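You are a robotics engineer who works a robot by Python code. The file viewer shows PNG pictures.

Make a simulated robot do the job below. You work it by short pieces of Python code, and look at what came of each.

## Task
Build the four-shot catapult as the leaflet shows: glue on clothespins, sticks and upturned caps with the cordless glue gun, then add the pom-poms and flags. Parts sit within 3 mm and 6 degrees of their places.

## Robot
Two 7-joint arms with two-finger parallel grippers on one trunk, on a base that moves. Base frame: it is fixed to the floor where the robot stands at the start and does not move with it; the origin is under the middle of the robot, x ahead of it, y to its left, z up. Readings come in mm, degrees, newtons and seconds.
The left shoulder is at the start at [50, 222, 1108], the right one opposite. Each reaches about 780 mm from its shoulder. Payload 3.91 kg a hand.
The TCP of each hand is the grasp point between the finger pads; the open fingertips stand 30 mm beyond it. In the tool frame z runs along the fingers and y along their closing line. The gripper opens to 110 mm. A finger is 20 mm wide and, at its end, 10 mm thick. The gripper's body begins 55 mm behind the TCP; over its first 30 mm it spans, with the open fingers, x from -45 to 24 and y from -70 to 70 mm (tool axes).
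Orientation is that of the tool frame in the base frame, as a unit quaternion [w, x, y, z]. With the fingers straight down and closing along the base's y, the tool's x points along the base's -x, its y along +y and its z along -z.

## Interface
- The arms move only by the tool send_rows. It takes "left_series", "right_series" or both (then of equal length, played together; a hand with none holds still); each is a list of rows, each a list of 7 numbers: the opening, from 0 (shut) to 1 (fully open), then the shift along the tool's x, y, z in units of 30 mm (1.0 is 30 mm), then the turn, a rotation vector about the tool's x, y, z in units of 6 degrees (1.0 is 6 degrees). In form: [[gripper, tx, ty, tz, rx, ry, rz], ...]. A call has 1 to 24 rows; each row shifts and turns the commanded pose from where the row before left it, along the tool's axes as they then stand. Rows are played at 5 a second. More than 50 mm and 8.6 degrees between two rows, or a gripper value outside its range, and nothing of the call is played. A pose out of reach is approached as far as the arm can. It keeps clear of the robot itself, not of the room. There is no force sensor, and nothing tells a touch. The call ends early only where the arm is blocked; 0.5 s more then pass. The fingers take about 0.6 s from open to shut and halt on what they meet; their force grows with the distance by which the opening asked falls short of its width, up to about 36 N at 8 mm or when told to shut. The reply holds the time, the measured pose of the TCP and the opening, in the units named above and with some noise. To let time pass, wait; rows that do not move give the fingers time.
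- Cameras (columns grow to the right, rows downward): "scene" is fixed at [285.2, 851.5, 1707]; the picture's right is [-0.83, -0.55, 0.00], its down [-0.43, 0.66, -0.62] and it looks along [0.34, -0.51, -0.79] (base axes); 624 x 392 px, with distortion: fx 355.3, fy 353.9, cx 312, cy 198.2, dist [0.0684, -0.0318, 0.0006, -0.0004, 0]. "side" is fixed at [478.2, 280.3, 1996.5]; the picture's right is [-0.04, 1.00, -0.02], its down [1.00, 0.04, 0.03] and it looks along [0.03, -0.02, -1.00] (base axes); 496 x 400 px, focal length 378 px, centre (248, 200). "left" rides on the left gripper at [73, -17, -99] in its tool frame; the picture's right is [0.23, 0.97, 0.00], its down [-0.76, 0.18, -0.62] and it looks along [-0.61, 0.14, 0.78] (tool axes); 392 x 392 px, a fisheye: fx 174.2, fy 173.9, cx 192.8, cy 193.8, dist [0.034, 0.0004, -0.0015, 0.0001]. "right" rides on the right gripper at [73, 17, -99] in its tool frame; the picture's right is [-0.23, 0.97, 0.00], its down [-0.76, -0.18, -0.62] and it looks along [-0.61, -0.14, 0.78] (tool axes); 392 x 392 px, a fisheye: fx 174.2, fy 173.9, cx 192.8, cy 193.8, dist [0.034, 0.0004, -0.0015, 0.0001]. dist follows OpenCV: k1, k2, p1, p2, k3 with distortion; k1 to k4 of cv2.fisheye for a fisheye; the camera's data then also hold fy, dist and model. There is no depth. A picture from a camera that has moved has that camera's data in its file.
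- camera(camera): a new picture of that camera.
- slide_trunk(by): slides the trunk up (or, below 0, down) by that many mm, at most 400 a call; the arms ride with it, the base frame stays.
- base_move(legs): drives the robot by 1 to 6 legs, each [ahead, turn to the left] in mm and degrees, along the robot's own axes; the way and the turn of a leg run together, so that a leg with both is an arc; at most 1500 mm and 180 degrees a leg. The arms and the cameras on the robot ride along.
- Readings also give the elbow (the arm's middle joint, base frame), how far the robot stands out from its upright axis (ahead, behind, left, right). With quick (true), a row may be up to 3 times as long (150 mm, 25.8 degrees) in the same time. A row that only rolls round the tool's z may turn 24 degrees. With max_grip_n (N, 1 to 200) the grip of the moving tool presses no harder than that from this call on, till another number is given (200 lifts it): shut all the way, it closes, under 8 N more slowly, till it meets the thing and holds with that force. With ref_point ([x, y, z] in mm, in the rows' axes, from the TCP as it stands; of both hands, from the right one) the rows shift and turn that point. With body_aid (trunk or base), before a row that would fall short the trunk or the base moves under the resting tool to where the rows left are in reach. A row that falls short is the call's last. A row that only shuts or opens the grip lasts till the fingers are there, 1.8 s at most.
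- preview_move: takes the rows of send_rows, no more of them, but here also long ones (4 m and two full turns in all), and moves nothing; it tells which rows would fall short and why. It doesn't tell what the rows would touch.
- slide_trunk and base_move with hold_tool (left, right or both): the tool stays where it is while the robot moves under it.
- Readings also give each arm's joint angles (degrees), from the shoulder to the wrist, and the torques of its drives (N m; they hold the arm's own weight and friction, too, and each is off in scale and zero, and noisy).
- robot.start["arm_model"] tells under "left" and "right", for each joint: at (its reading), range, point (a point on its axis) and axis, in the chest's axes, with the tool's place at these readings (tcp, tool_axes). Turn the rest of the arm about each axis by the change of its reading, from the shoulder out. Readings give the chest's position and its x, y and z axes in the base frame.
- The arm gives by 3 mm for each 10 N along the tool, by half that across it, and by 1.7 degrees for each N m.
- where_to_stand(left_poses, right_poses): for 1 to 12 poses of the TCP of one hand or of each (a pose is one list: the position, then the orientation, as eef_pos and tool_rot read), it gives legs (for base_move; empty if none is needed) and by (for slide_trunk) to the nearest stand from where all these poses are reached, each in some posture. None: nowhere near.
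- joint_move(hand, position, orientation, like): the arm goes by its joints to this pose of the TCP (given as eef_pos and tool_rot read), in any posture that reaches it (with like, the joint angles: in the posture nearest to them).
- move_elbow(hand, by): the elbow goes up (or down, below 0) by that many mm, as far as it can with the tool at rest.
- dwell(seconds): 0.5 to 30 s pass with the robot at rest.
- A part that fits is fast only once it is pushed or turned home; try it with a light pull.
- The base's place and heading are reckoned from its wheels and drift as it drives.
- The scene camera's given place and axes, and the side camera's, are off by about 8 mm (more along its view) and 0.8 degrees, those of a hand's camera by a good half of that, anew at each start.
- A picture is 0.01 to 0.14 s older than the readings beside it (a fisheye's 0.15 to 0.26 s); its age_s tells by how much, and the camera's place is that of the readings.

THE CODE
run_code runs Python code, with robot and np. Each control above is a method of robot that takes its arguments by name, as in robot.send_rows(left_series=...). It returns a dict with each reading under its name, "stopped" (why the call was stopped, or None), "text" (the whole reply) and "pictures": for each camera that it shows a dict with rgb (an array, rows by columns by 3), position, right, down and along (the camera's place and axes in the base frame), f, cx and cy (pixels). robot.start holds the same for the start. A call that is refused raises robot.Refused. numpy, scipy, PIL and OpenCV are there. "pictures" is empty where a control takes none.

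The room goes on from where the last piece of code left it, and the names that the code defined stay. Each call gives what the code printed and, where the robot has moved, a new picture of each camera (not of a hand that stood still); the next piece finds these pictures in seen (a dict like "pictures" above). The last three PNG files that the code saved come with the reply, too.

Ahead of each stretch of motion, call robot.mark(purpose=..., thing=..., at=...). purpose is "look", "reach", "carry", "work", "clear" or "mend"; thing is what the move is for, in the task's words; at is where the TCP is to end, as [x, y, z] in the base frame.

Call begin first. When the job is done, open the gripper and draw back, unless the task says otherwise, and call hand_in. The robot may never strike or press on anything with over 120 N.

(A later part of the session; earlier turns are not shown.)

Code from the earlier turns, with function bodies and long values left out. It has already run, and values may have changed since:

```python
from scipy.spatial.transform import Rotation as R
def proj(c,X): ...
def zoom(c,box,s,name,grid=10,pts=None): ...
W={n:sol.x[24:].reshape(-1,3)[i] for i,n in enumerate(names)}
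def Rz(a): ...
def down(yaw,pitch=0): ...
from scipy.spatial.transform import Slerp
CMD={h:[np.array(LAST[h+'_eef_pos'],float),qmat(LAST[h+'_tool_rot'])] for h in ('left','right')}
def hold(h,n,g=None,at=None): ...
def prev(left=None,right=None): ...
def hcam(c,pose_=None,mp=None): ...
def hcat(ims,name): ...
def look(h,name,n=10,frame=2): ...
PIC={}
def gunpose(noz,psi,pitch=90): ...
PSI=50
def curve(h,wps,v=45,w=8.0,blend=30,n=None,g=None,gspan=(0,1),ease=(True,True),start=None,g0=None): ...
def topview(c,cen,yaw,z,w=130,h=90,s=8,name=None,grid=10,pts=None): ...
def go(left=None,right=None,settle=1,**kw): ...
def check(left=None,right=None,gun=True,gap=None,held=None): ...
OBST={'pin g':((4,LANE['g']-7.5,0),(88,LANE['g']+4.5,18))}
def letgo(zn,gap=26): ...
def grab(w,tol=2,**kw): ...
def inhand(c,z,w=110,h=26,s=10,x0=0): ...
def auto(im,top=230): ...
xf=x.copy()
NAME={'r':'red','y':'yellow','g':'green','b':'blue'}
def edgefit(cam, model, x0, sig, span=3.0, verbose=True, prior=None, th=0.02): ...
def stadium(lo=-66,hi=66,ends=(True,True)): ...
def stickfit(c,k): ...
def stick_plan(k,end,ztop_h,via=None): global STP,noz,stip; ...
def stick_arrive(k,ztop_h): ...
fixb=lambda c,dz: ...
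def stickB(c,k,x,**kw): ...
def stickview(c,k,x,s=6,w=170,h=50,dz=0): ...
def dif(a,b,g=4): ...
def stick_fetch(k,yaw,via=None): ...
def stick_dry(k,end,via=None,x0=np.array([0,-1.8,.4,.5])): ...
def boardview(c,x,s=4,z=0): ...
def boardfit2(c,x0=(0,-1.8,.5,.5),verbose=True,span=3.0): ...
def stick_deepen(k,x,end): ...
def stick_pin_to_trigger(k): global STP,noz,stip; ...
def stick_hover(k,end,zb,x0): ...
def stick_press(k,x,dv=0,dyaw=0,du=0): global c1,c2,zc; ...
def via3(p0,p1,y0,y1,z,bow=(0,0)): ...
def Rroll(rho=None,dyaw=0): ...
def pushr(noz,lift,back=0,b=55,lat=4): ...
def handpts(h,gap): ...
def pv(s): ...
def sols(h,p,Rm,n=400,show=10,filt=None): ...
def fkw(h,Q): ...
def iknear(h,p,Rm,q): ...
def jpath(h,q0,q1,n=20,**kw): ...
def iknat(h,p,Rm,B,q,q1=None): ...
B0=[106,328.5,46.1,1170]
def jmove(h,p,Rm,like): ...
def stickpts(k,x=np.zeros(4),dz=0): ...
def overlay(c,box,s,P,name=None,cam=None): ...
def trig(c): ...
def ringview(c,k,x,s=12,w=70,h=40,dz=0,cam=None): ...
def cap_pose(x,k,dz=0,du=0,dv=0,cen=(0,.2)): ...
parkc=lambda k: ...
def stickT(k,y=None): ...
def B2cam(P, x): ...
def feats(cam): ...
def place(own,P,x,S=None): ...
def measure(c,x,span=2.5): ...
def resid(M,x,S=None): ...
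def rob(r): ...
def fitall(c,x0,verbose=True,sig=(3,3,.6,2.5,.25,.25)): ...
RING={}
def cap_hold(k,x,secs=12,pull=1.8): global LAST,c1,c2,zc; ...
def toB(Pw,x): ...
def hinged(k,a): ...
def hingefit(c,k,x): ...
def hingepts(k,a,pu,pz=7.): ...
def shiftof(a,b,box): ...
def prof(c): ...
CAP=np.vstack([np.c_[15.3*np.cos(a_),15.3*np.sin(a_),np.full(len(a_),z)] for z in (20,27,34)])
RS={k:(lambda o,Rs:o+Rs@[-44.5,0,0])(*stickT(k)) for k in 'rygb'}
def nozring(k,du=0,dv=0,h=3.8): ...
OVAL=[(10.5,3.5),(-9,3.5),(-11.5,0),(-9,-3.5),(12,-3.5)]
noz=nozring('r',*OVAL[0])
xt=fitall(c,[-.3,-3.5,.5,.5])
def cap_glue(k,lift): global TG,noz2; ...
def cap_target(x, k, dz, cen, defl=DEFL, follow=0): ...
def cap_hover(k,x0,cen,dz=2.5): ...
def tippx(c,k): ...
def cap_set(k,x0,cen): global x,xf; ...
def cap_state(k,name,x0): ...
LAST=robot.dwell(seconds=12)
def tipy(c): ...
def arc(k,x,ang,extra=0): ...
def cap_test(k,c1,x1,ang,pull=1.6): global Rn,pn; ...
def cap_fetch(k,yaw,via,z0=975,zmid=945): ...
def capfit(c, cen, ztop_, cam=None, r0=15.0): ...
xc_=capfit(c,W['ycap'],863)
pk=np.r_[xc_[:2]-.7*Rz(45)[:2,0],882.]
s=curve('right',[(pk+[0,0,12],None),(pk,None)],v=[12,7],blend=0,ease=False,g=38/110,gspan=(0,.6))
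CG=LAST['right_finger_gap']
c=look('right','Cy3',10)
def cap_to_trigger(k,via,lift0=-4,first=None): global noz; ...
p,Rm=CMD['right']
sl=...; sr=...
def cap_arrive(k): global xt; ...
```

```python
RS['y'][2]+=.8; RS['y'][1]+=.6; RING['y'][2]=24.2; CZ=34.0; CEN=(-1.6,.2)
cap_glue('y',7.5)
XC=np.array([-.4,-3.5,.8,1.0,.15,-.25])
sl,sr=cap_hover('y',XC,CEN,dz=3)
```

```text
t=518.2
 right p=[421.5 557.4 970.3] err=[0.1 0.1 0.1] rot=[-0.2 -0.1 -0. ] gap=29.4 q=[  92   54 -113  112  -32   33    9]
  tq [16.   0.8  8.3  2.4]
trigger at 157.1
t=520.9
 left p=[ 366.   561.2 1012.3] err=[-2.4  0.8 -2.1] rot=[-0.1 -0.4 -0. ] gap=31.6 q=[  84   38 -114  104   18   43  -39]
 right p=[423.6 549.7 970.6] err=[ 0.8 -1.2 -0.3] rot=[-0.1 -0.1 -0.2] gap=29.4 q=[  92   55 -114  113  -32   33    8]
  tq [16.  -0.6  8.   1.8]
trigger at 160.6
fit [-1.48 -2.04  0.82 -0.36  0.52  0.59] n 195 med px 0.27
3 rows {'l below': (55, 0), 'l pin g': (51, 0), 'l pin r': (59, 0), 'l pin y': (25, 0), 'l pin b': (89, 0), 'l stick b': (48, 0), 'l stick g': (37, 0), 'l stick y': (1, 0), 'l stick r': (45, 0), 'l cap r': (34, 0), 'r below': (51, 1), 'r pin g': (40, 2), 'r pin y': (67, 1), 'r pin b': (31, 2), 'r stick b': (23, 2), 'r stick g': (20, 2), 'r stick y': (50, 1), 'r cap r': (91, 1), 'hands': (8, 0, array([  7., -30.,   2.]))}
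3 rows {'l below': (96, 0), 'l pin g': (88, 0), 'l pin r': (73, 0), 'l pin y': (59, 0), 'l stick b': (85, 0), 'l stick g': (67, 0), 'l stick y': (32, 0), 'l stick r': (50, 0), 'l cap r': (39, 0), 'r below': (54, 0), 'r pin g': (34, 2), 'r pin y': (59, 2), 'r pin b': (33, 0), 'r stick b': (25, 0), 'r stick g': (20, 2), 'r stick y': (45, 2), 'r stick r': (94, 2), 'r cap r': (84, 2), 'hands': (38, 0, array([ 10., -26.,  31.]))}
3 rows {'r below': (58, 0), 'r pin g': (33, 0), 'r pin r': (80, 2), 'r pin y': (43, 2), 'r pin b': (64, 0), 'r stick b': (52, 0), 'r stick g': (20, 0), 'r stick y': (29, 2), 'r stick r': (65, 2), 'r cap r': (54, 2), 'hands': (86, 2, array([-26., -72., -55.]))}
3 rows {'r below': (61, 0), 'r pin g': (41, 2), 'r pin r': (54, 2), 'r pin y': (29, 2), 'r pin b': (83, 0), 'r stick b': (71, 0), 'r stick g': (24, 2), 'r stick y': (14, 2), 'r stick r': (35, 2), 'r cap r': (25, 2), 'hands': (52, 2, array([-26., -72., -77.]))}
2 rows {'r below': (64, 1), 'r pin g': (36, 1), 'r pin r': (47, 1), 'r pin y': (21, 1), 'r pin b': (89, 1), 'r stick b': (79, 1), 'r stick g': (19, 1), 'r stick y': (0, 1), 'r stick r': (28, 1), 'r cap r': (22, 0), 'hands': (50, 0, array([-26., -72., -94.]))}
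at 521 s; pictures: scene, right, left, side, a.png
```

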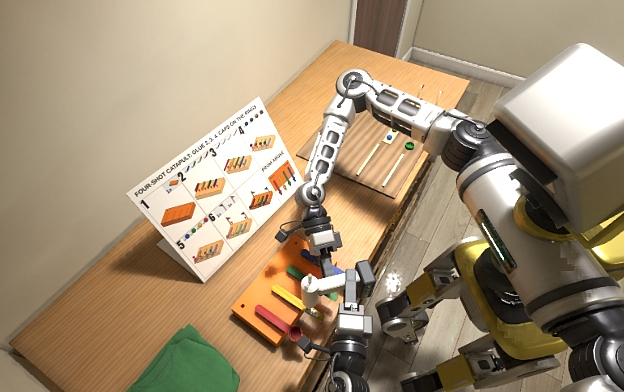

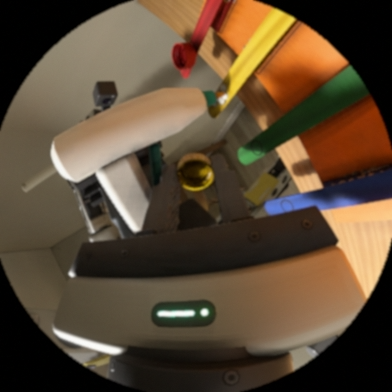

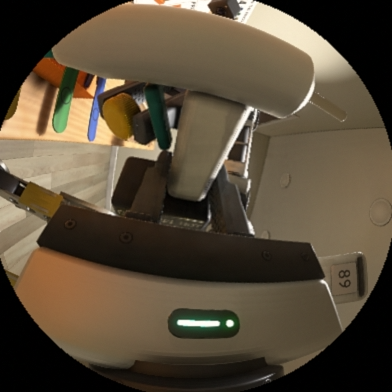

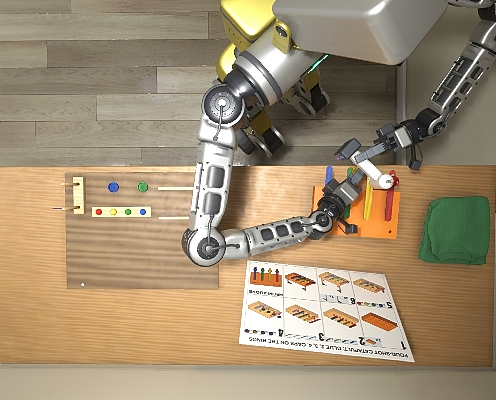

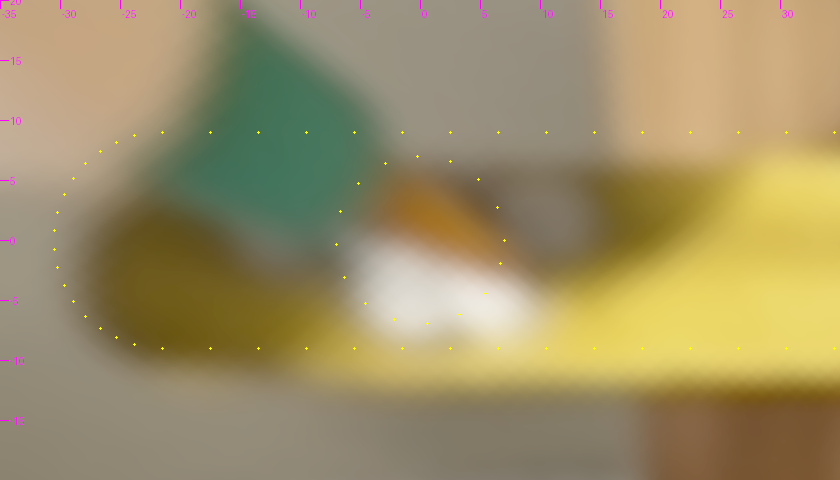

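```python
def tipy(c):
    a=c['f32']; p_=(a.max(2)-a.min(2))[:,189:195].mean(1); i=189; top=p_[188:192].max(); bg=p_[200:203].mean()
    return float(np.interp(-(top+bg)/2,-np.minimum.accumulate(p_[190:202]),np.arange(190,202)))
def modtip(c,k,x,a): return proj(hcam(c),B2cam(hingepts(k,a,43),x))[:,1].max()
def deflection(k,c,x):
    b=tipy(PIC['HC'+k])-modtip(PIC['HC'+k],k,xf,0); A=np.linspace(-2,8,21); m=[modtip(c,k,x,a)+b for a in A]
    a=float(np.interp(-tipy(c),-np.array(m),A)); print('bias %.2f tip %.2f pin open by %.2f deg'%(b,tipy(c),a)); return a
go(left=sl,right=sr,settle=2)
cap_set('y',XC,CEN)
LAST=robot.dwell(seconds=.5)
c1,x1,d1=cap_state('y','Cy_p',xf-[0,0,0,1,0,0]); ang=deflection('y',c1,x1)
hcat([overlay(k_,(172,135,218,205),6,B2cam(hingepts('y',a,43),x_)) for k_,x_,a in ((PIC['HCy'],xf,0),(c1,x1,ang))],'a.png')
```

```text
t=524.2
 left p=[ 240.4  616.8 1095.7] err=[-1.4  0.5 -2.8] rot=[-0.1 -0.1 -0.1] gap=31.6 q=[ 105   68 -124  122    9   55  -24]
 right p=[423.8 617.7 940. ] err=[-0.6  1.2  0.6] rot=[ 0.2 -0.2  0.2] gap=29.4 q=[ 114   10 -129   94  -61   56   92]
  tq [18.1  1.4  5.  -1.7]
fit [-0.95 -4.37  0.58 -0.25 -0.32 -0.11] n 318 med px 0.25
to contact [-0.3 -0.4 -4.3] to press [-0.7 -0.4 -7. ]
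t=524.9
 right p=[423.8 616.  933.5] err=[ 0.1 -0.2  1.1] rot=[-0.  -0.1  0.2] gap=29.4 q=[ 113   10 -129   93  -61   55   92]
  tq [16.9  0.7  4.2 -1.8]
glue age 4.0
fit [-0.57 -3.47  0.53 -0.53  0.05 -0.28] n 322 med px 0.24
Cy_p cap bottom - ring [-0.8 -0.8 -2.4] held back 0.3
bias 0.13 tip 195.10 pin open by 1.57 deg
at 525 s; pictures: scene, right, left, side, a.png
```

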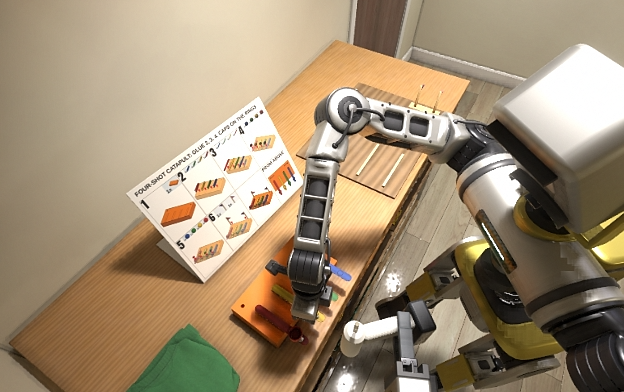

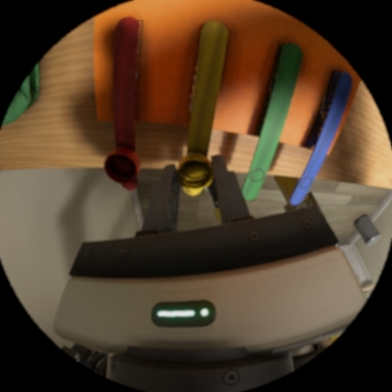

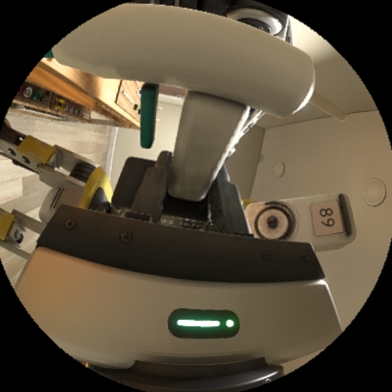

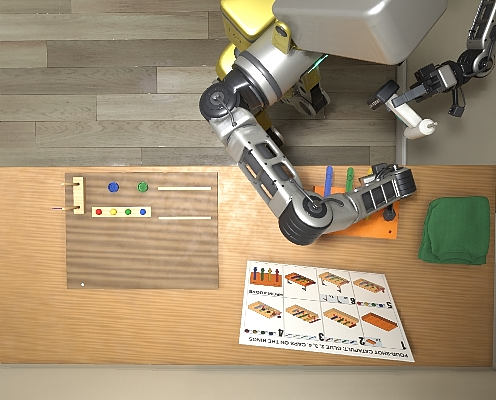

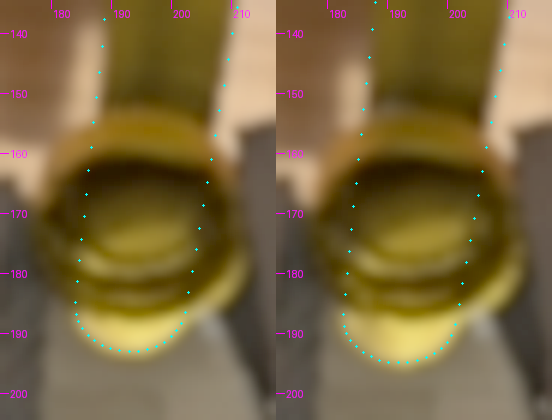

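```python
LAST=robot.dwell(seconds=11.5)
c1,x1,d1=cap_state('y','Cy_p',xf-[0,0,0,1,0,0]); ang=deflection('y',c1,x1)
xf[3]=x1[3]+1.0
c2,x2=cap_test('y',c1,x1,ang,pull=2.6)
```

```text
fit [-0.51 -3.47  0.53 -0.41  0.05 -0.3 ] n 324 med px 0.25
Cy_p cap bottom - ring [-0.8 -0.8 -2.5] held back 0.2
bias 0.13 tip 195.02 pin open by 1.66 deg
t=538.4
 right p=[424.9 614.8 936.9] err=[-0.2 -1.4 -1.1] rot=[-0.1 -0.1  0.3] gap=29.4 q=[ 113   11 -128   93  -60   56   90]
  tq [20.1  1.8  6.5 -2.6]
fit [-0.57 -3.23  0.67  2.52  0.08 -0.04] n 314 med px 0.25
Cy_u cap bottom - ring [-0.4 -0.9 -0. ] held back -1.9
tip 195.02 -> 195.4
at 538 s; pictures: scene, right, side, a.png
```

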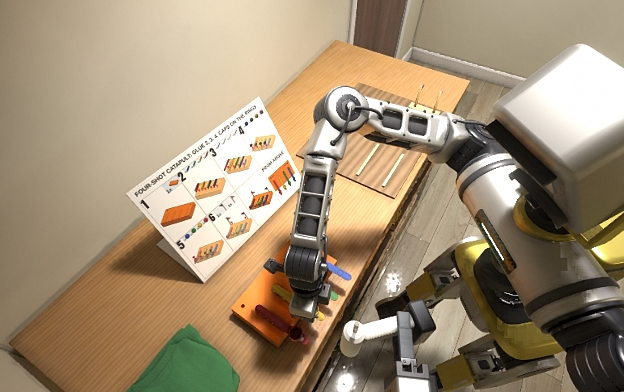

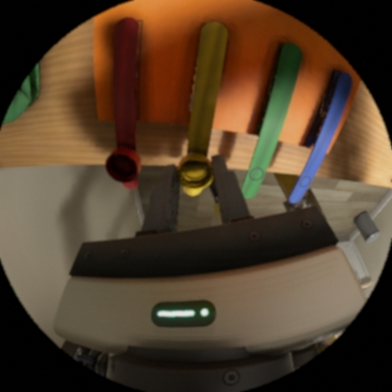

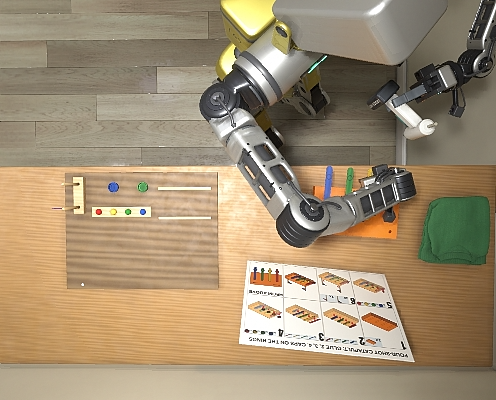

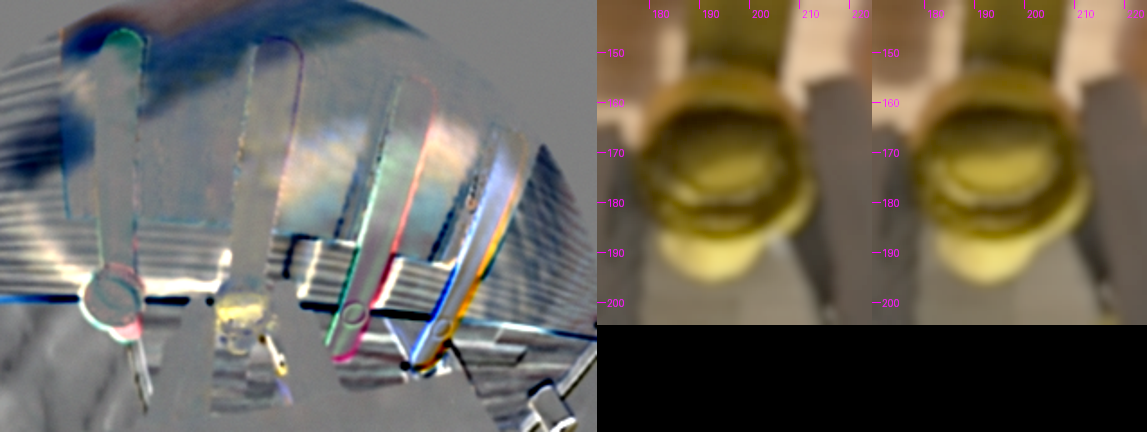

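```python
robot.mark(purpose='clear',thing='yellow cap',at=[float(a) for a in CMD['right'][0]+[0,0,30]])
letgo(CMD['right'][0][2]-2.2,39)
OBST['cap y']=((-46,13,22),(-15,44,40))
c,xr,d=cap_state('y','Cy_rel',xf)
ringview(c,'y',xr[:4],s=7,w=90,h=50,dz=.4+15).save('b.png')
W['gcap']=np.array([487.3,-53.5,863]); W['bcap']=np.array([493.3,-143.5,863])
s=cap_fetch('g',-86,[((600,250,980),down(-123)),((610,-40,965),down(-86))])
go(right=s,settle=2)
c=look('right','Cg',8)
auto(topview(hcam(c),W['gcap'],90,863,70,60,8)).save('a.png')
```

```text
t=538.9
 right p=[423.9 615.6 934.9] err=[-1.2 -0.6 -0.9] rot=[-0.1 -0.2  0.2] gap=29.4 q=[ 112   11 -128   93  -60   56   90]
  tq [20.   1.8  5.2 -2.3]
t=539.5
 right p=[425.2 616.5 936.3] err=[0.1 0.3 0.5] rot=[-0.  -0.3  0.3] gap=39.0 q=[ 113   11 -128   93  -60   56   90]
  tq [17.9  2.   5.  -1.8]
fit [-0.69 -3.7   0.61 -0.51 -0.05 -0.17] n 328 med px 0.25
Cy_rel cap bottom - ring [-0.2 -0.5  1. ] held back 1.1
23 rows {'r below': (34, 22), 'r pin g': (34, 0), 'r pin r': (48, 0), 'r pin y': (29, 0), 'r pin b': (48, 4), 'r stick b': (40, 4), 'r stick g': (18, 0), 'r stick y': (12, 0), 'r stick r': (26, 0), 'r cap r': (18, 0), 'r cap y': (0, 0), 'hands': (52, 1, array([-26., -72., -66.]))}
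every row is in reach
t=546.8
 right p=[488.9 -54.2 908.6] err=[ 1.6 -0.7 -0.4] rot=[0.2 0.  0.3] gap=46.2 q=[  31  141 -108  119  -51   25 -105]
  tq [-6.1 12.6  2.1 -1.3]
at 547 s; pictures: scene, right, side, b.png, a.png
```

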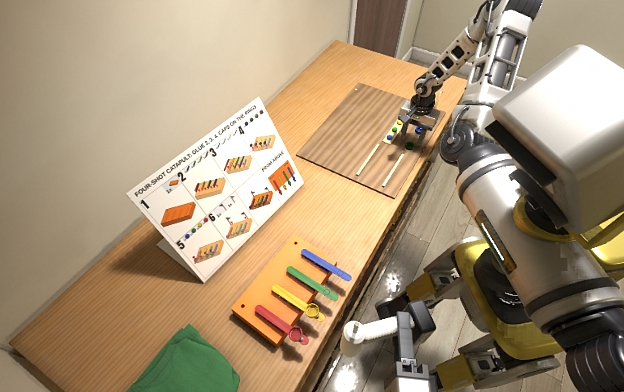

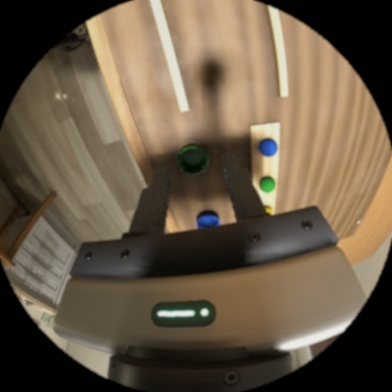

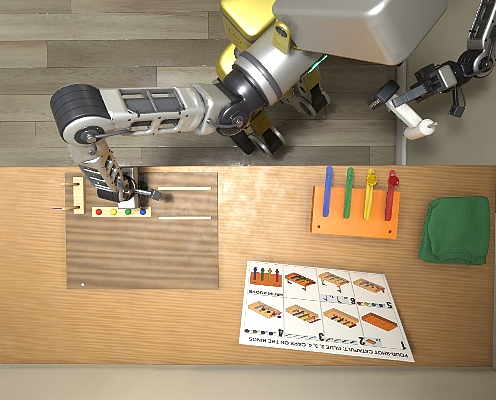

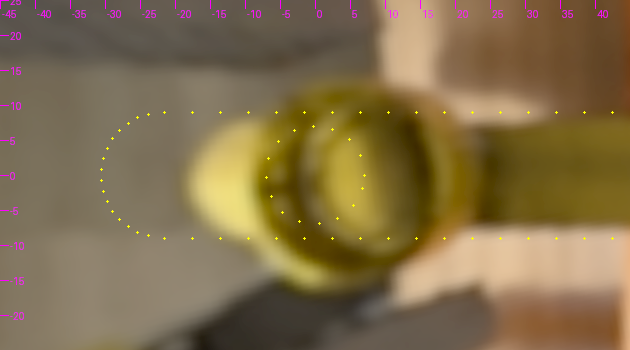

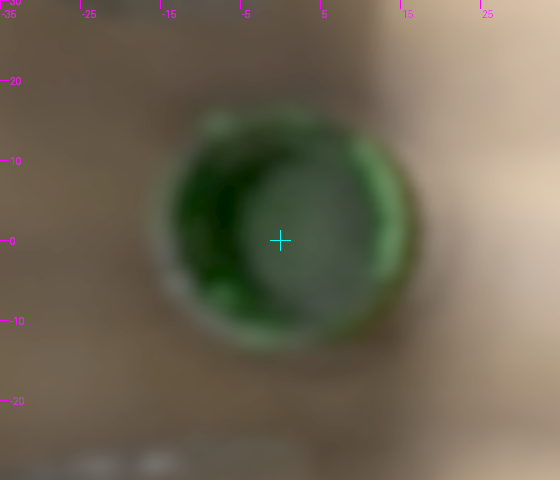

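```python
pk=np.array([485.5,-54.2,882.])
s=curve('right',[(pk+[0,0,12],None),(pk,None)],v=[12,7],blend=0,ease=False,g=38/110,gspan=(0,.6)); print(pv(s)['text'])
go(right=s,settle=1); grab(29.3,tol=2.5); CG=LAST['right_finger_gap']
c=look('right','Cg3',10)
hcat([auto(inhand(k_,20,50,50,8)) for k_ in (PIC['Cr3'],c)],'a.png')
s=curve('right',[(np.r_[CMD['right'][0][:2]+[8,0],936],None)],v=20,ease=(True,False)); print(pv(s)['text'])
q0,e=iknat('right',*s[-1][:2],B0,LAST['right_joint angles'],q1=28); print(q0,e)
jpath('right',q0.astype(float),np.array([92.,133,-89,108,-90,93,-64]),n=19,gap=CG,held=CAP)
```

```text
every row is in reach
t=547.8
 right p=[486.7 -54.6 881.5] err=[ 1.2 -0.4 -0.5] rot=[ 0.2  0.  -0.1] gap=37.9 q=[  31  136 -111  117  -52   20 -103]
  tq [-5.5 11.9  1.8 -1.3]
t=548.4
 right p=[486.8 -54.4 881.5] err=[ 1.3 -0.2 -0.5] rot=[ 0.1  0.1 -0.1] gap=29.0 q=[  31  136 -111  118  -52   20 -103]
  tq [-5.2 12.4  1.6 -1.2]
every row is in reach
[  28  145 -105  119  -44   28 -110] 0.0
19 rows {'r below': (46, 5)}
[[492, -56, 936], [508, -27, 928], [525, -6, 928], [546, 6, 934], [568, 10, 946], [591, 8, 965], [611, 1, 989]]
tilt [ 0.  6. 10. 10.  8.  5.  1.]
at 548 s; pictures: scene, right, side, a.png
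```

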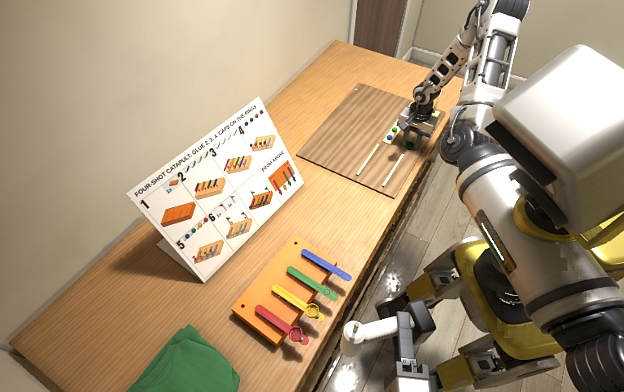

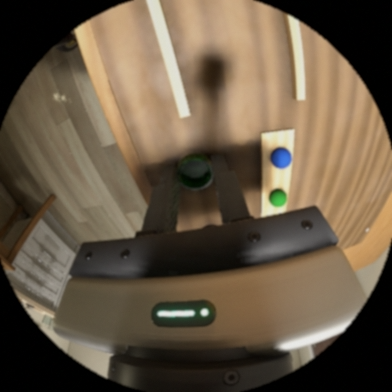

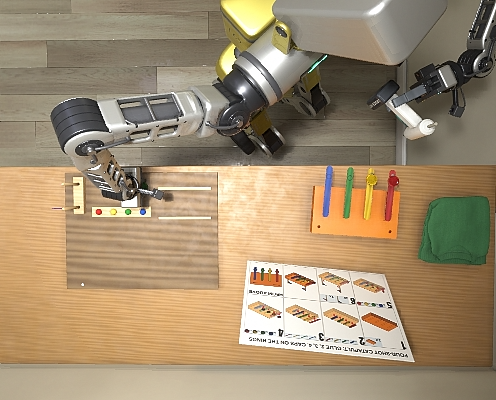

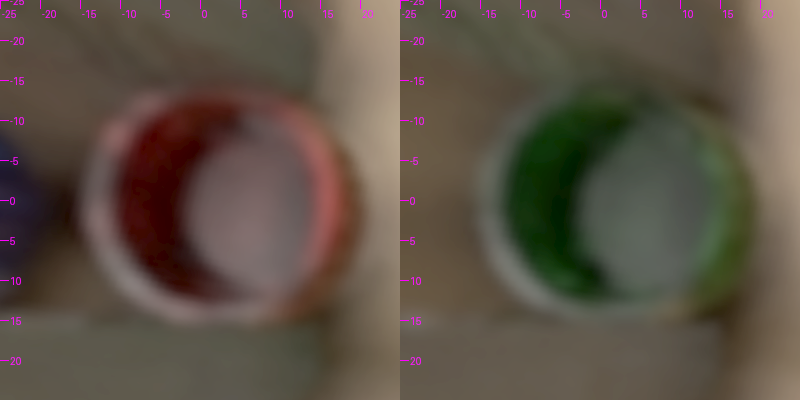

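```python
robot.mark(purpose='carry',thing='green cap, by way of the glue gun trigger',at=[float(a) for a in pushr(nozring('g',*OVAL[0]),-4)[0]])
go(right=s,settle=0)
jmove('right',(612,20,990),down(-95),[95,131,-89,110,-91,95,-60])
RS['g'][2]+=.8
sl,sr=cap_to_trigger('g',[((590,240,1010),Slerp([0,1],R.from_matrix([down(-95),Rroll()]))(.5).as_matrix())])
go(left=sl,right=sr,settle=2); cap_arrive('g')
```

```text
t=549.7
 right p=[493.5 -55.4 936.5] err=[ 0.  -1.2  0.5] rot=[-0.1  0.1 -0.1] gap=29.0 q=[  32  146 -105  119  -49   30 -106]
  tq [-4.6 11.   2.3 -2.2]
t=552.4
 right p=[611.8  20.4 990.4] err=[-0.2  0.4  0.4] rot=[ 0.2 -0.2 -0. ] gap=29.0 q=[ 89 132 -88 111 -89  91 -60]
time: 552.4
16 rows {'l below': (53, 12), 'l pin g': (25, 15), 'l pin y': (54, 12), 'l pin b': (54, 15), 'l stick b': (41, 15), 'l stick g': (0, 12), 'l stick y': (39, 15), 'l stick r': (73, 12), 'l cap r': (62, 12), 'l cap y': (25, 15), 'r below': (47, 15), 'r pin g': (60, 15), 'r pin b': (38, 15), 'r stick b': (16, 15), 'r stick g': (40, 15), 'r stick y': (91, 15), 'r cap y': (79, 15), 'hands': (15, 15, array([  7., -29.,  -1.]))}
every row is in reach
t=556.2
 left p=[ 363.9  508.  1010.6] err=[-3.1  0.3 -1.9] rot=[-0.1 -0.1 -0.1] gap=31.6 q=[  81   35 -111  111   20   33  -43]
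 right p=[420.7 497.2 957.4] err=[-0.6 -1.1 -0.3] rot=[0.  0.  0.2] gap=29.0 q=[ 77  67 -99 120 -44  38  13]
  tq [11.3  1.6  6.   2.5]
trigger 145.29999999999998
fit [-1.03 -2.75  0.09  0.29  0.47  0.21] n 209 med px 0.47
at 556 s; pictures: scene, right, left, side, a.png, b.png
```

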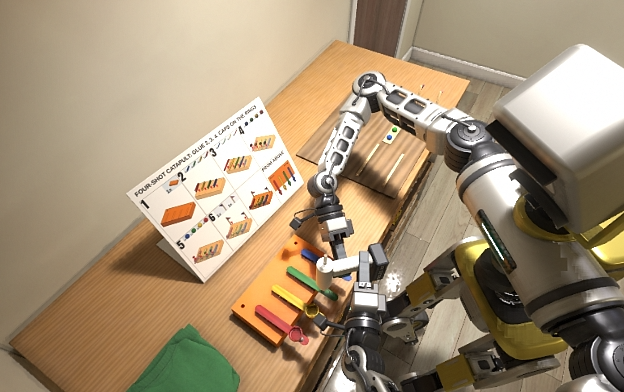

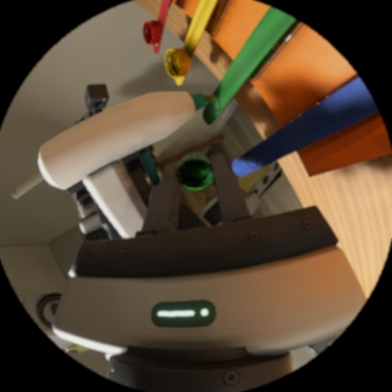

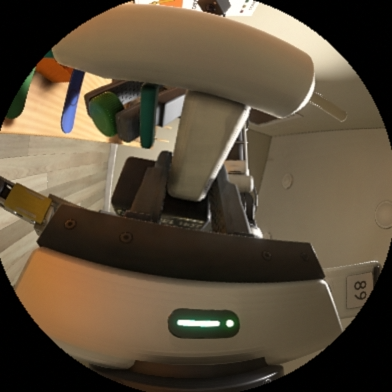

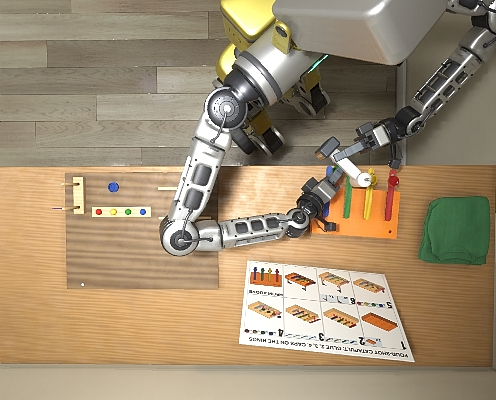

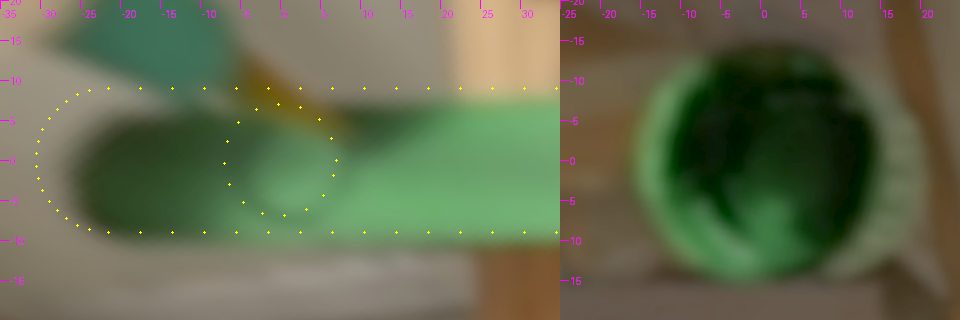

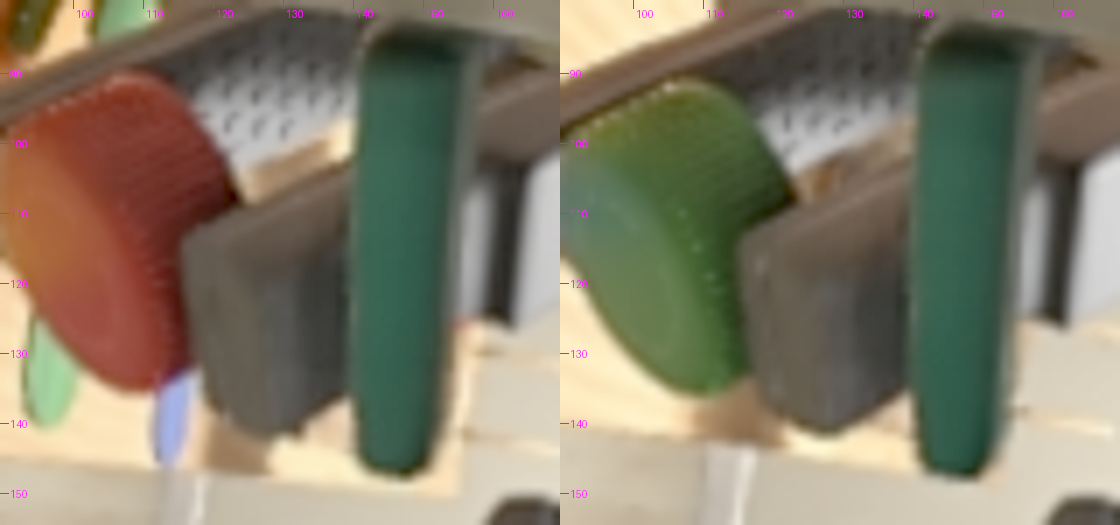

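```python
RING['g'][2]=22.9; CZ=34.7; CEN=(-1.3,.2)
cap_glue('g',7.8)
XC=np.array([-.6,-3.6,.6,.6,0,-.2])
sl,sr=cap_hover('g',XC,CEN,dz=3)
```

```text
t=557.5
 right p=[422.3 497.9 968.1] err=[ 1.  -0.4 -1.4] rot=[-0.   0.   0.1] gap=29.0 q=[ 78  68 -99 120 -44  39  15]
  tq [12.7  2.2  7.4  3.5]
trigger at 157.3
t=560.2
 left p=[ 365.9  501.1 1009. ] err=[-2.5  0.4 -3.4] rot=[ 0.  -0.3 -0. ] gap=31.6 q=[  80   35 -110  111   20   32  -43]
 right p=[422.5 490.7 968.2] err=[-0.2 -0.5 -1.2] rot=[-0.1 -0.1  0.2] gap=29.0 q=[ 78  69 -98 121 -44  40  14]
  tq [12.1  2.6  7.2  2.6]
trigger at 160.3
fit [-1.1  -2.71  0.25  0.42  0.42  0.38] n 194 med px 0.39
3 rows {'l below': (53, 0), 'l pin g': (23, 0), 'l pin y': (58, 0), 'l pin b': (49, 0), 'l stick b': (35, 0), 'l stick g': (0, 0), 'l stick y': (44, 0), 'l stick r': (73, 0), 'l cap r': (63, 0), 'l cap y': (31, 0), 'r below': (58, 2), 'r pin g': (65, 1), 'r pin b': (38, 2), 'r stick b': (19, 2), 'r stick g': (48, 1), 'r cap y': (88, 1), 'hands': (8, 0, array([  7., -29.,   2.]))}
3 rows {'l below': (97, 0), 'l pin g': (64, 0), 'l pin y': (75, 0), 'l pin b': (92, 0), 'l stick b': (70, 0), 'l stick g': (34, 0), 'l stick y': (49, 0), 'l stick r': (97, 1), 'l cap r': (86, 0), 'l cap y': (35, 0), 'r below': (58, 2), 'r pin g': (57, 2), 'r pin b': (32, 2), 'r stick b': (19, 2), 'r stick g': (43, 2), 'r stick y': (93, 2), 'r cap y': (81, 2), 'hands': (42, 0, array([ 10., -26.,  30.]))}
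3 rows {'r below': (58, 1), 'r pin g': (41, 2), 'r pin y': (80, 2), 'r pin b': (31, 0), 'r stick b': (19, 0), 'r stick g': (27, 2), 'r stick y': (65, 2), 'r cap y': (50, 2)}
3 rows {'r below': (65, 0), 'r pin g': (28, 2), 'r pin y': (54, 2), 'r pin b': (39, 0), 'r stick b': (24, 2), 'r stick g': (13, 2), 'r stick y': (35, 2), 'r stick r': (91, 2), 'r cap r': (84, 2), 'r cap y': (22, 2), 'hands': (63, 2, array([-26., -72., -77.]))}
2 rows {'r below': (63, 1), 'r pin g': (20, 1), 'r pin r': (96, 1), 'r pin y': (46, 1), 'r pin b': (35, 1), 'r stick b': (20, 1), 'r stick g': (0, 1), 'r stick y': (28, 1), 'r stick r': (87, 1), 'r cap r': (81, 1), 'r cap y': (20, 1), 'hands': (57, 0, array([-26., -72., -94.]))}
at 560 s; pictures: scene, right, left, side, a.png
```

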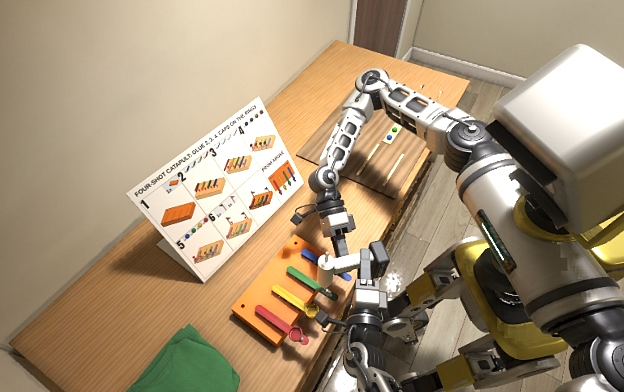

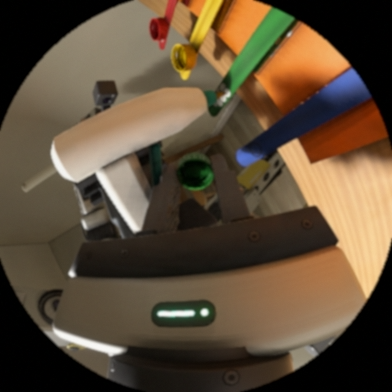

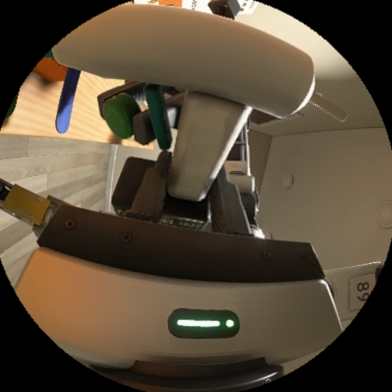

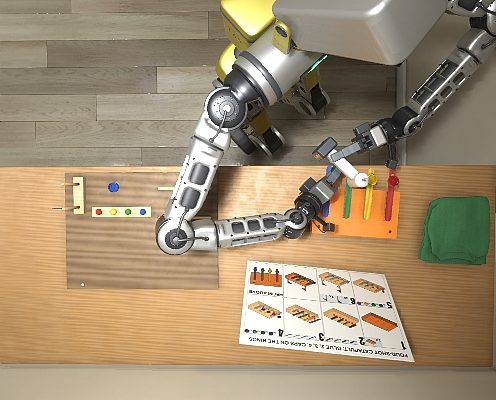

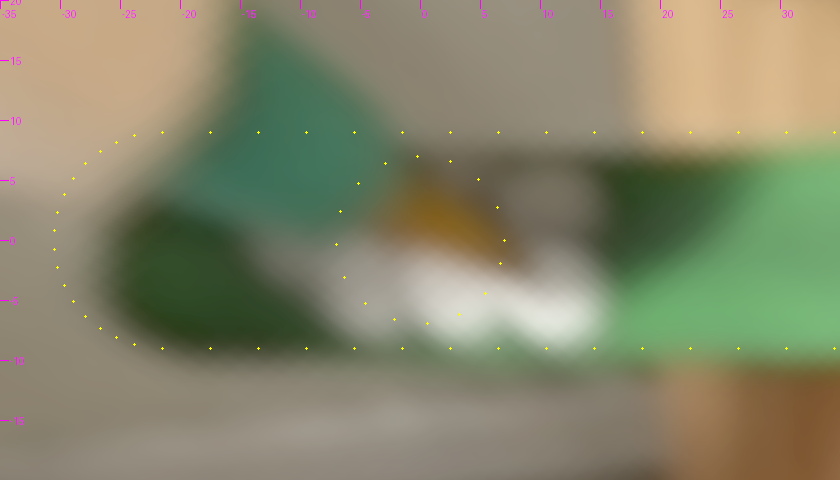

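```python
go(left=sl,right=sr,settle=2)
cap_set('g',XC,CEN)
LAST=robot.dwell(seconds=.5)
c1,x1,d1=cap_state('g','Cg_p',xf-[0,0,0,1,0,0]); ang=deflection('g',c1,x1)
hcat([overlay(k_,(172,135,218,205),6,B2cam(hingepts('g',a,43),x_)) for k_,x_,a in ((PIC['HCg'],xf,0),(c1,x1,ang))],'a.png')
```

```text
t=563.5
 left p=[ 240.9  590.4 1096.1] err=[-0.9  0.3 -2.4] rot=[-0.1 -0.2 -0.2] gap=31.6 q=[ 106   67 -124  127   10   50  -26]
 right p=[423.9 556.1 939.4] err=[ 0.3 -1.2  1. ] rot=[ 0.3 -0.   0.3] gap=29.0 q=[ 106   26 -117  109  -80   66  104]
  tq [16.6  1.   6.  -0.1]
fit [-1.5  -2.99  0.57 -0.69  0.1   0.15] n 215 med px 0.21
to contact [-0.5  0.6 -3.9] to press [-0.9  0.6 -6.6]
t=564.2
 right p=[423.6 557.8 933.5] err=[ 0.9 -0.1  1.7] rot=[ 0.1 -0.1 -0.2] gap=29.0 q=[ 105   25 -117  109  -80   65  104]
  tq [15.5  0.6  5.1  0.8]
glue age 4.0
fit [-1.51 -2.65  0.97 -1.55  0.31  0.23] n 224 med px 0.22
Cg_p cap bottom - ring [-0.6  0.3 -1.9] held back 0.9
bias -0.65 tip 193.83 pin open by 0.76 deg
at 565 s; pictures: scene, right, left, side, a.png
```

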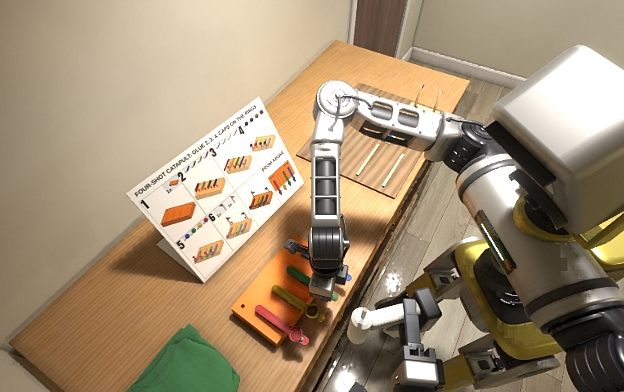

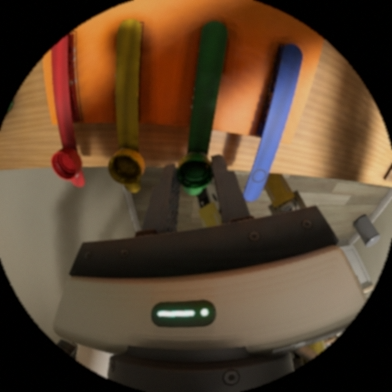

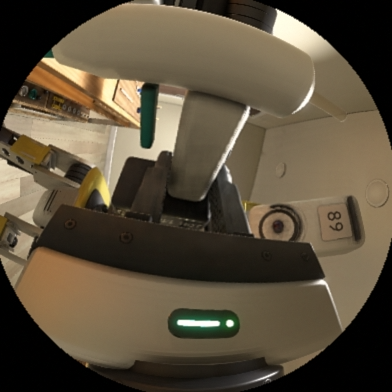

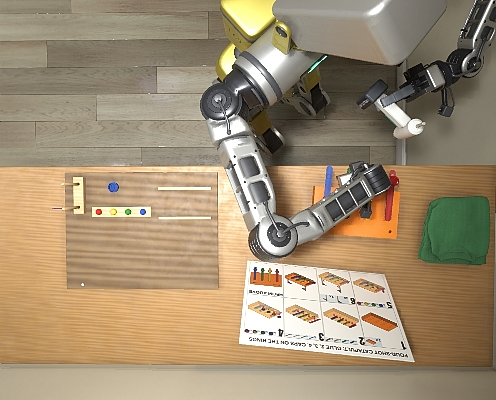

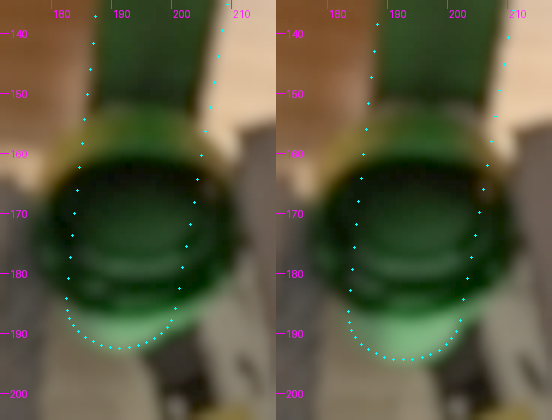

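```python
go(right=[(CMD['right'][0]+[0,0,-.7],CMD['right'][1],0)],settle=0)
LAST=robot.dwell(seconds=12)
c1,x1,d1=cap_state('g','Cg_p',xf-[0,0,0,1,0,0]); ang=deflection('g',c1,x1)
xf[3]=x1[3]+1.0
c2,x2=cap_test('g',c1,x1,ang,pull=2.6)
```

```text
t=565.0
 right p=[423.6 557.7 933.3] err=[ 0.9 -0.2  2.2] rot=[ 0.1 -0.1 -0.2] gap=29.0 q=[ 105   25 -117  109  -80   65  104]
  tq [14.4  0.3  4.8 -0.6]
fit [-1.45 -2.71  0.98 -1.72  0.42  0.12] n 227 med px 0.23
Cg_p cap bottom - ring [-0.7  0.4 -2.2] held back 1.0
bias -0.65 tip 193.72 pin open by 1.06 deg
t=578.3
 right p=[424.2 557.7 934.8] err=[ 0.6 -0.2 -1.2] rot=[ 0.1 -0.1 -0.2] gap=29.0 q=[ 106   26 -117  108  -78   64  102]
  tq [17.1 -0.2  7.3 -0.7]
fit [-1.54 -2.62  1.05  1.22  0.24  0.09] n 223 med px 0.25
Cg_u cap bottom - ring [-0.3  0.3 -0.2] held back -1.9
tip 193.72 -> 193.95
at 578 s; pictures: scene, side, a.png
```

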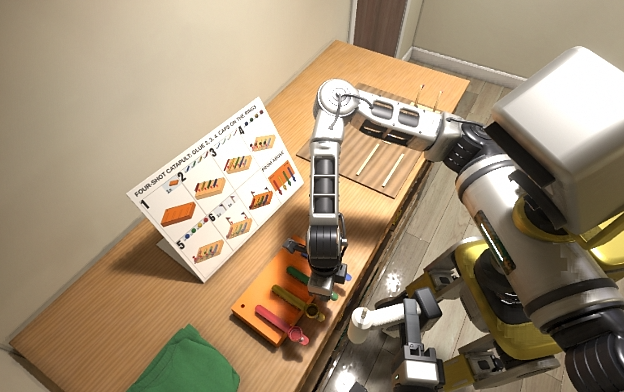

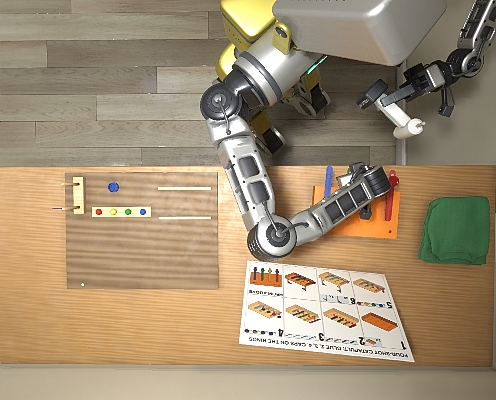

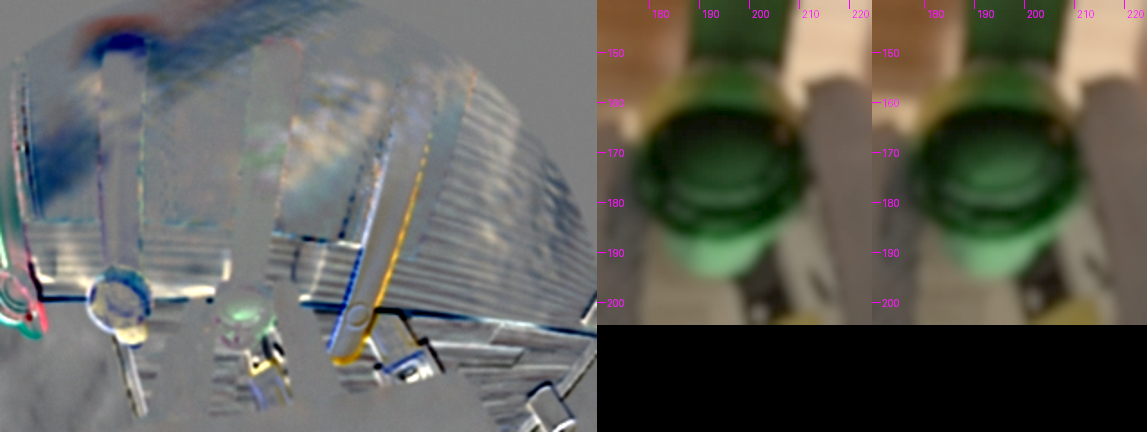

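```python
robot.mark(purpose='clear',thing='green cap',at=[float(a) for a in CMD['right'][0]+[0,0,30]])
letgo(CMD['right'][0][2]-2.3,39)
OBST['cap g']=((-46,-46,22),(-15,-15,39))
c,xr,d=cap_state('g','Cg_rel',xf)
ringview(c,'g',xr[:4],s=7,w=90,h=50,dz=-1+15).save('b.png')
W['bcap']=np.array([491.7,-144,863])
s=cap_fetch('b',-86,[((600,250,980),down(-123)),((610,-60,965),down(-86))])
go(right=s,settle=2)
c=look('right','Cb',8)
auto(topview(hcam(c),W['bcap'],90,863,70,60,8)).save('a.png')
```

```text
t=578.8
 right p=[423.8 557.3 933.3] err=[ 0.2 -0.6 -0.4] rot=[ 0.  -0.2 -0.3] gap=29.0 q=[ 106   25 -118  108  -78   64  103]
  tq [16.6 -0.1  6.4 -0.8]
t=579.4
 right p=[423.8 557.6 933.4] err=[ 0.2 -0.3 -0.3] rot=[ 0.2 -0.2  0.3] gap=39.4 q=[ 106   25 -117  108  -78   64  102]
  tq [15.7  1.1  6.   0.2]
fit [-1.35 -3.72  0.56 -0.92  0.26  0.22] n 228 med px 0.26
Cg_rel cap bottom - ring [-0.3  0.8 -0.6] held back 0.2
23 rows {'r below': (34, 22), 'r pin g': (26, 0), 'r pin r': (93, 0), 'r pin y': (47, 0), 'r pin b': (33, 0), 'r stick b': (18, 0), 'r stick g': (10, 0), 'r stick y': (24, 0), 'r stick r': (82, 0), 'r cap r': (77, 0), 'r cap y': (15, 0), 'r cap g': (0, 0), 'hands': (58, 1, array([-26., -72., -71.]))}
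every row is in reach
t=586.4
 right p=[ 491.6 -144.   907.8] err=[-0.1  0.  -1.2] rot=[-0.1 -0.1 -0.2] gap=46.2 q=[  49  142 -116   99  -51   40 -117]
  tq [-8.4  9.6  3.5 -2.1]
at 586 s; pictures: scene, right, side, b.png, a.png
```

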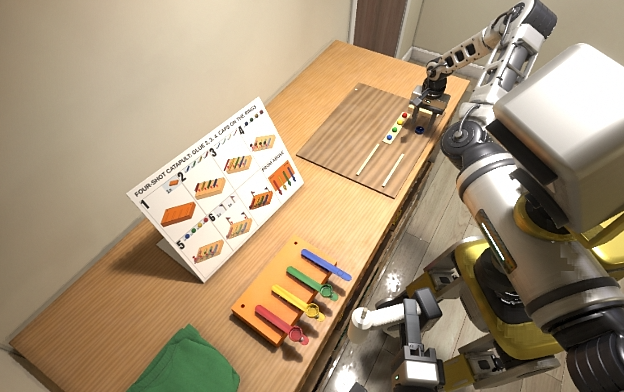

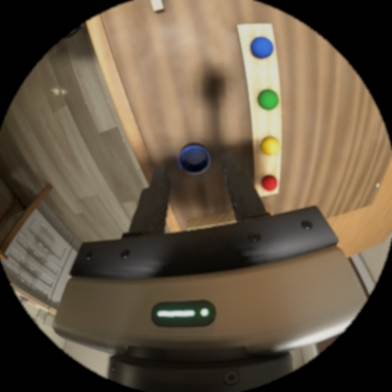

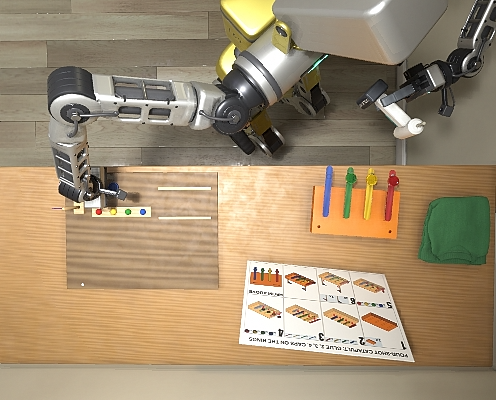

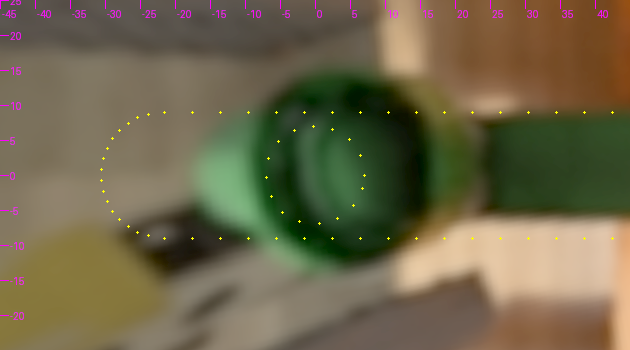

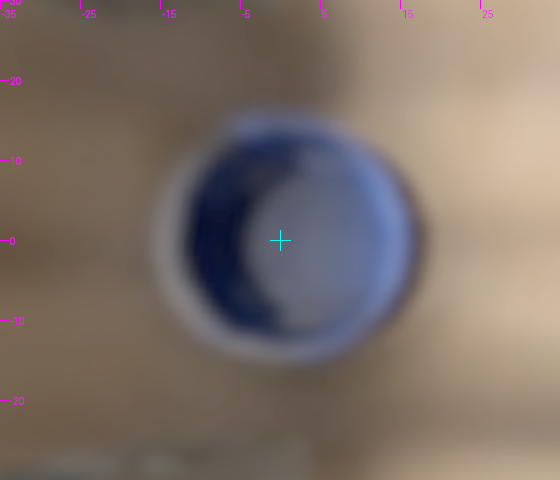

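```python
pk=np.array([491.3,-144.6,882.4])
s=curve('right',[(pk+[0,0,12],None),(pk,None)],v=[12,7],blend=0,ease=False,g=38/110,gspan=(0,.6)); print(pv(s)['text'])
go(right=s,settle=1); grab(29.3,tol=2.5); CG=LAST['right_finger_gap']
c=look('right','Cb3',10)
hcat([auto(inhand(k_,20,50,50,8)) for k_ in (PIC['Cr3'],c)],'a.png')
s=curve('right',[(np.r_[CMD['right'][0][:2]+[8,4],940],None)],v=20,ease=(True,False)); print(pv(s)['text'])
q0,e=iknat('right',*s[-1][:2],B0,LAST['right_joint angles'],q1=46); print(q0,e)
jpath('right',q0.astype(float),np.array([92.,133,-89,108,-90,93,-64]),n=19,gap=CG,held=CAP)
```

```text
every row is in reach
t=587.5
 right p=[ 490.1 -144.2  881.6] err=[-1.2  0.4 -0.8] rot=[-0.1  0.1 -0.2] gap=37.9 q=[  51  139 -120   98  -52   36 -117]
  tq [-9.1  9.4  3.4 -2.2]
t=588.1
 right p=[ 490.3 -144.2  881.6] err=[-1.   0.4 -0.8] rot=[-0.1  0.1 -0.2] gap=29.2 q=[  51  139 -120   98  -52   36 -117]
  tq [-8.4  9.5  2.9 -1.9]
every row is in reach
[  46  145 -111  101  -50   44 -118] 0.0
19 rows {'r below': (43, 5)}
[[498, -136, 937], [516, -96, 926], [535, -63, 924], [554, -37, 931], [573, -18, 944], [593, -6, 963], [611, 1, 989]]
tilt [ 1.  6.  9. 10.  9.  5.  1.]
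at 588 s; pictures: scene, right, side, a.png
```

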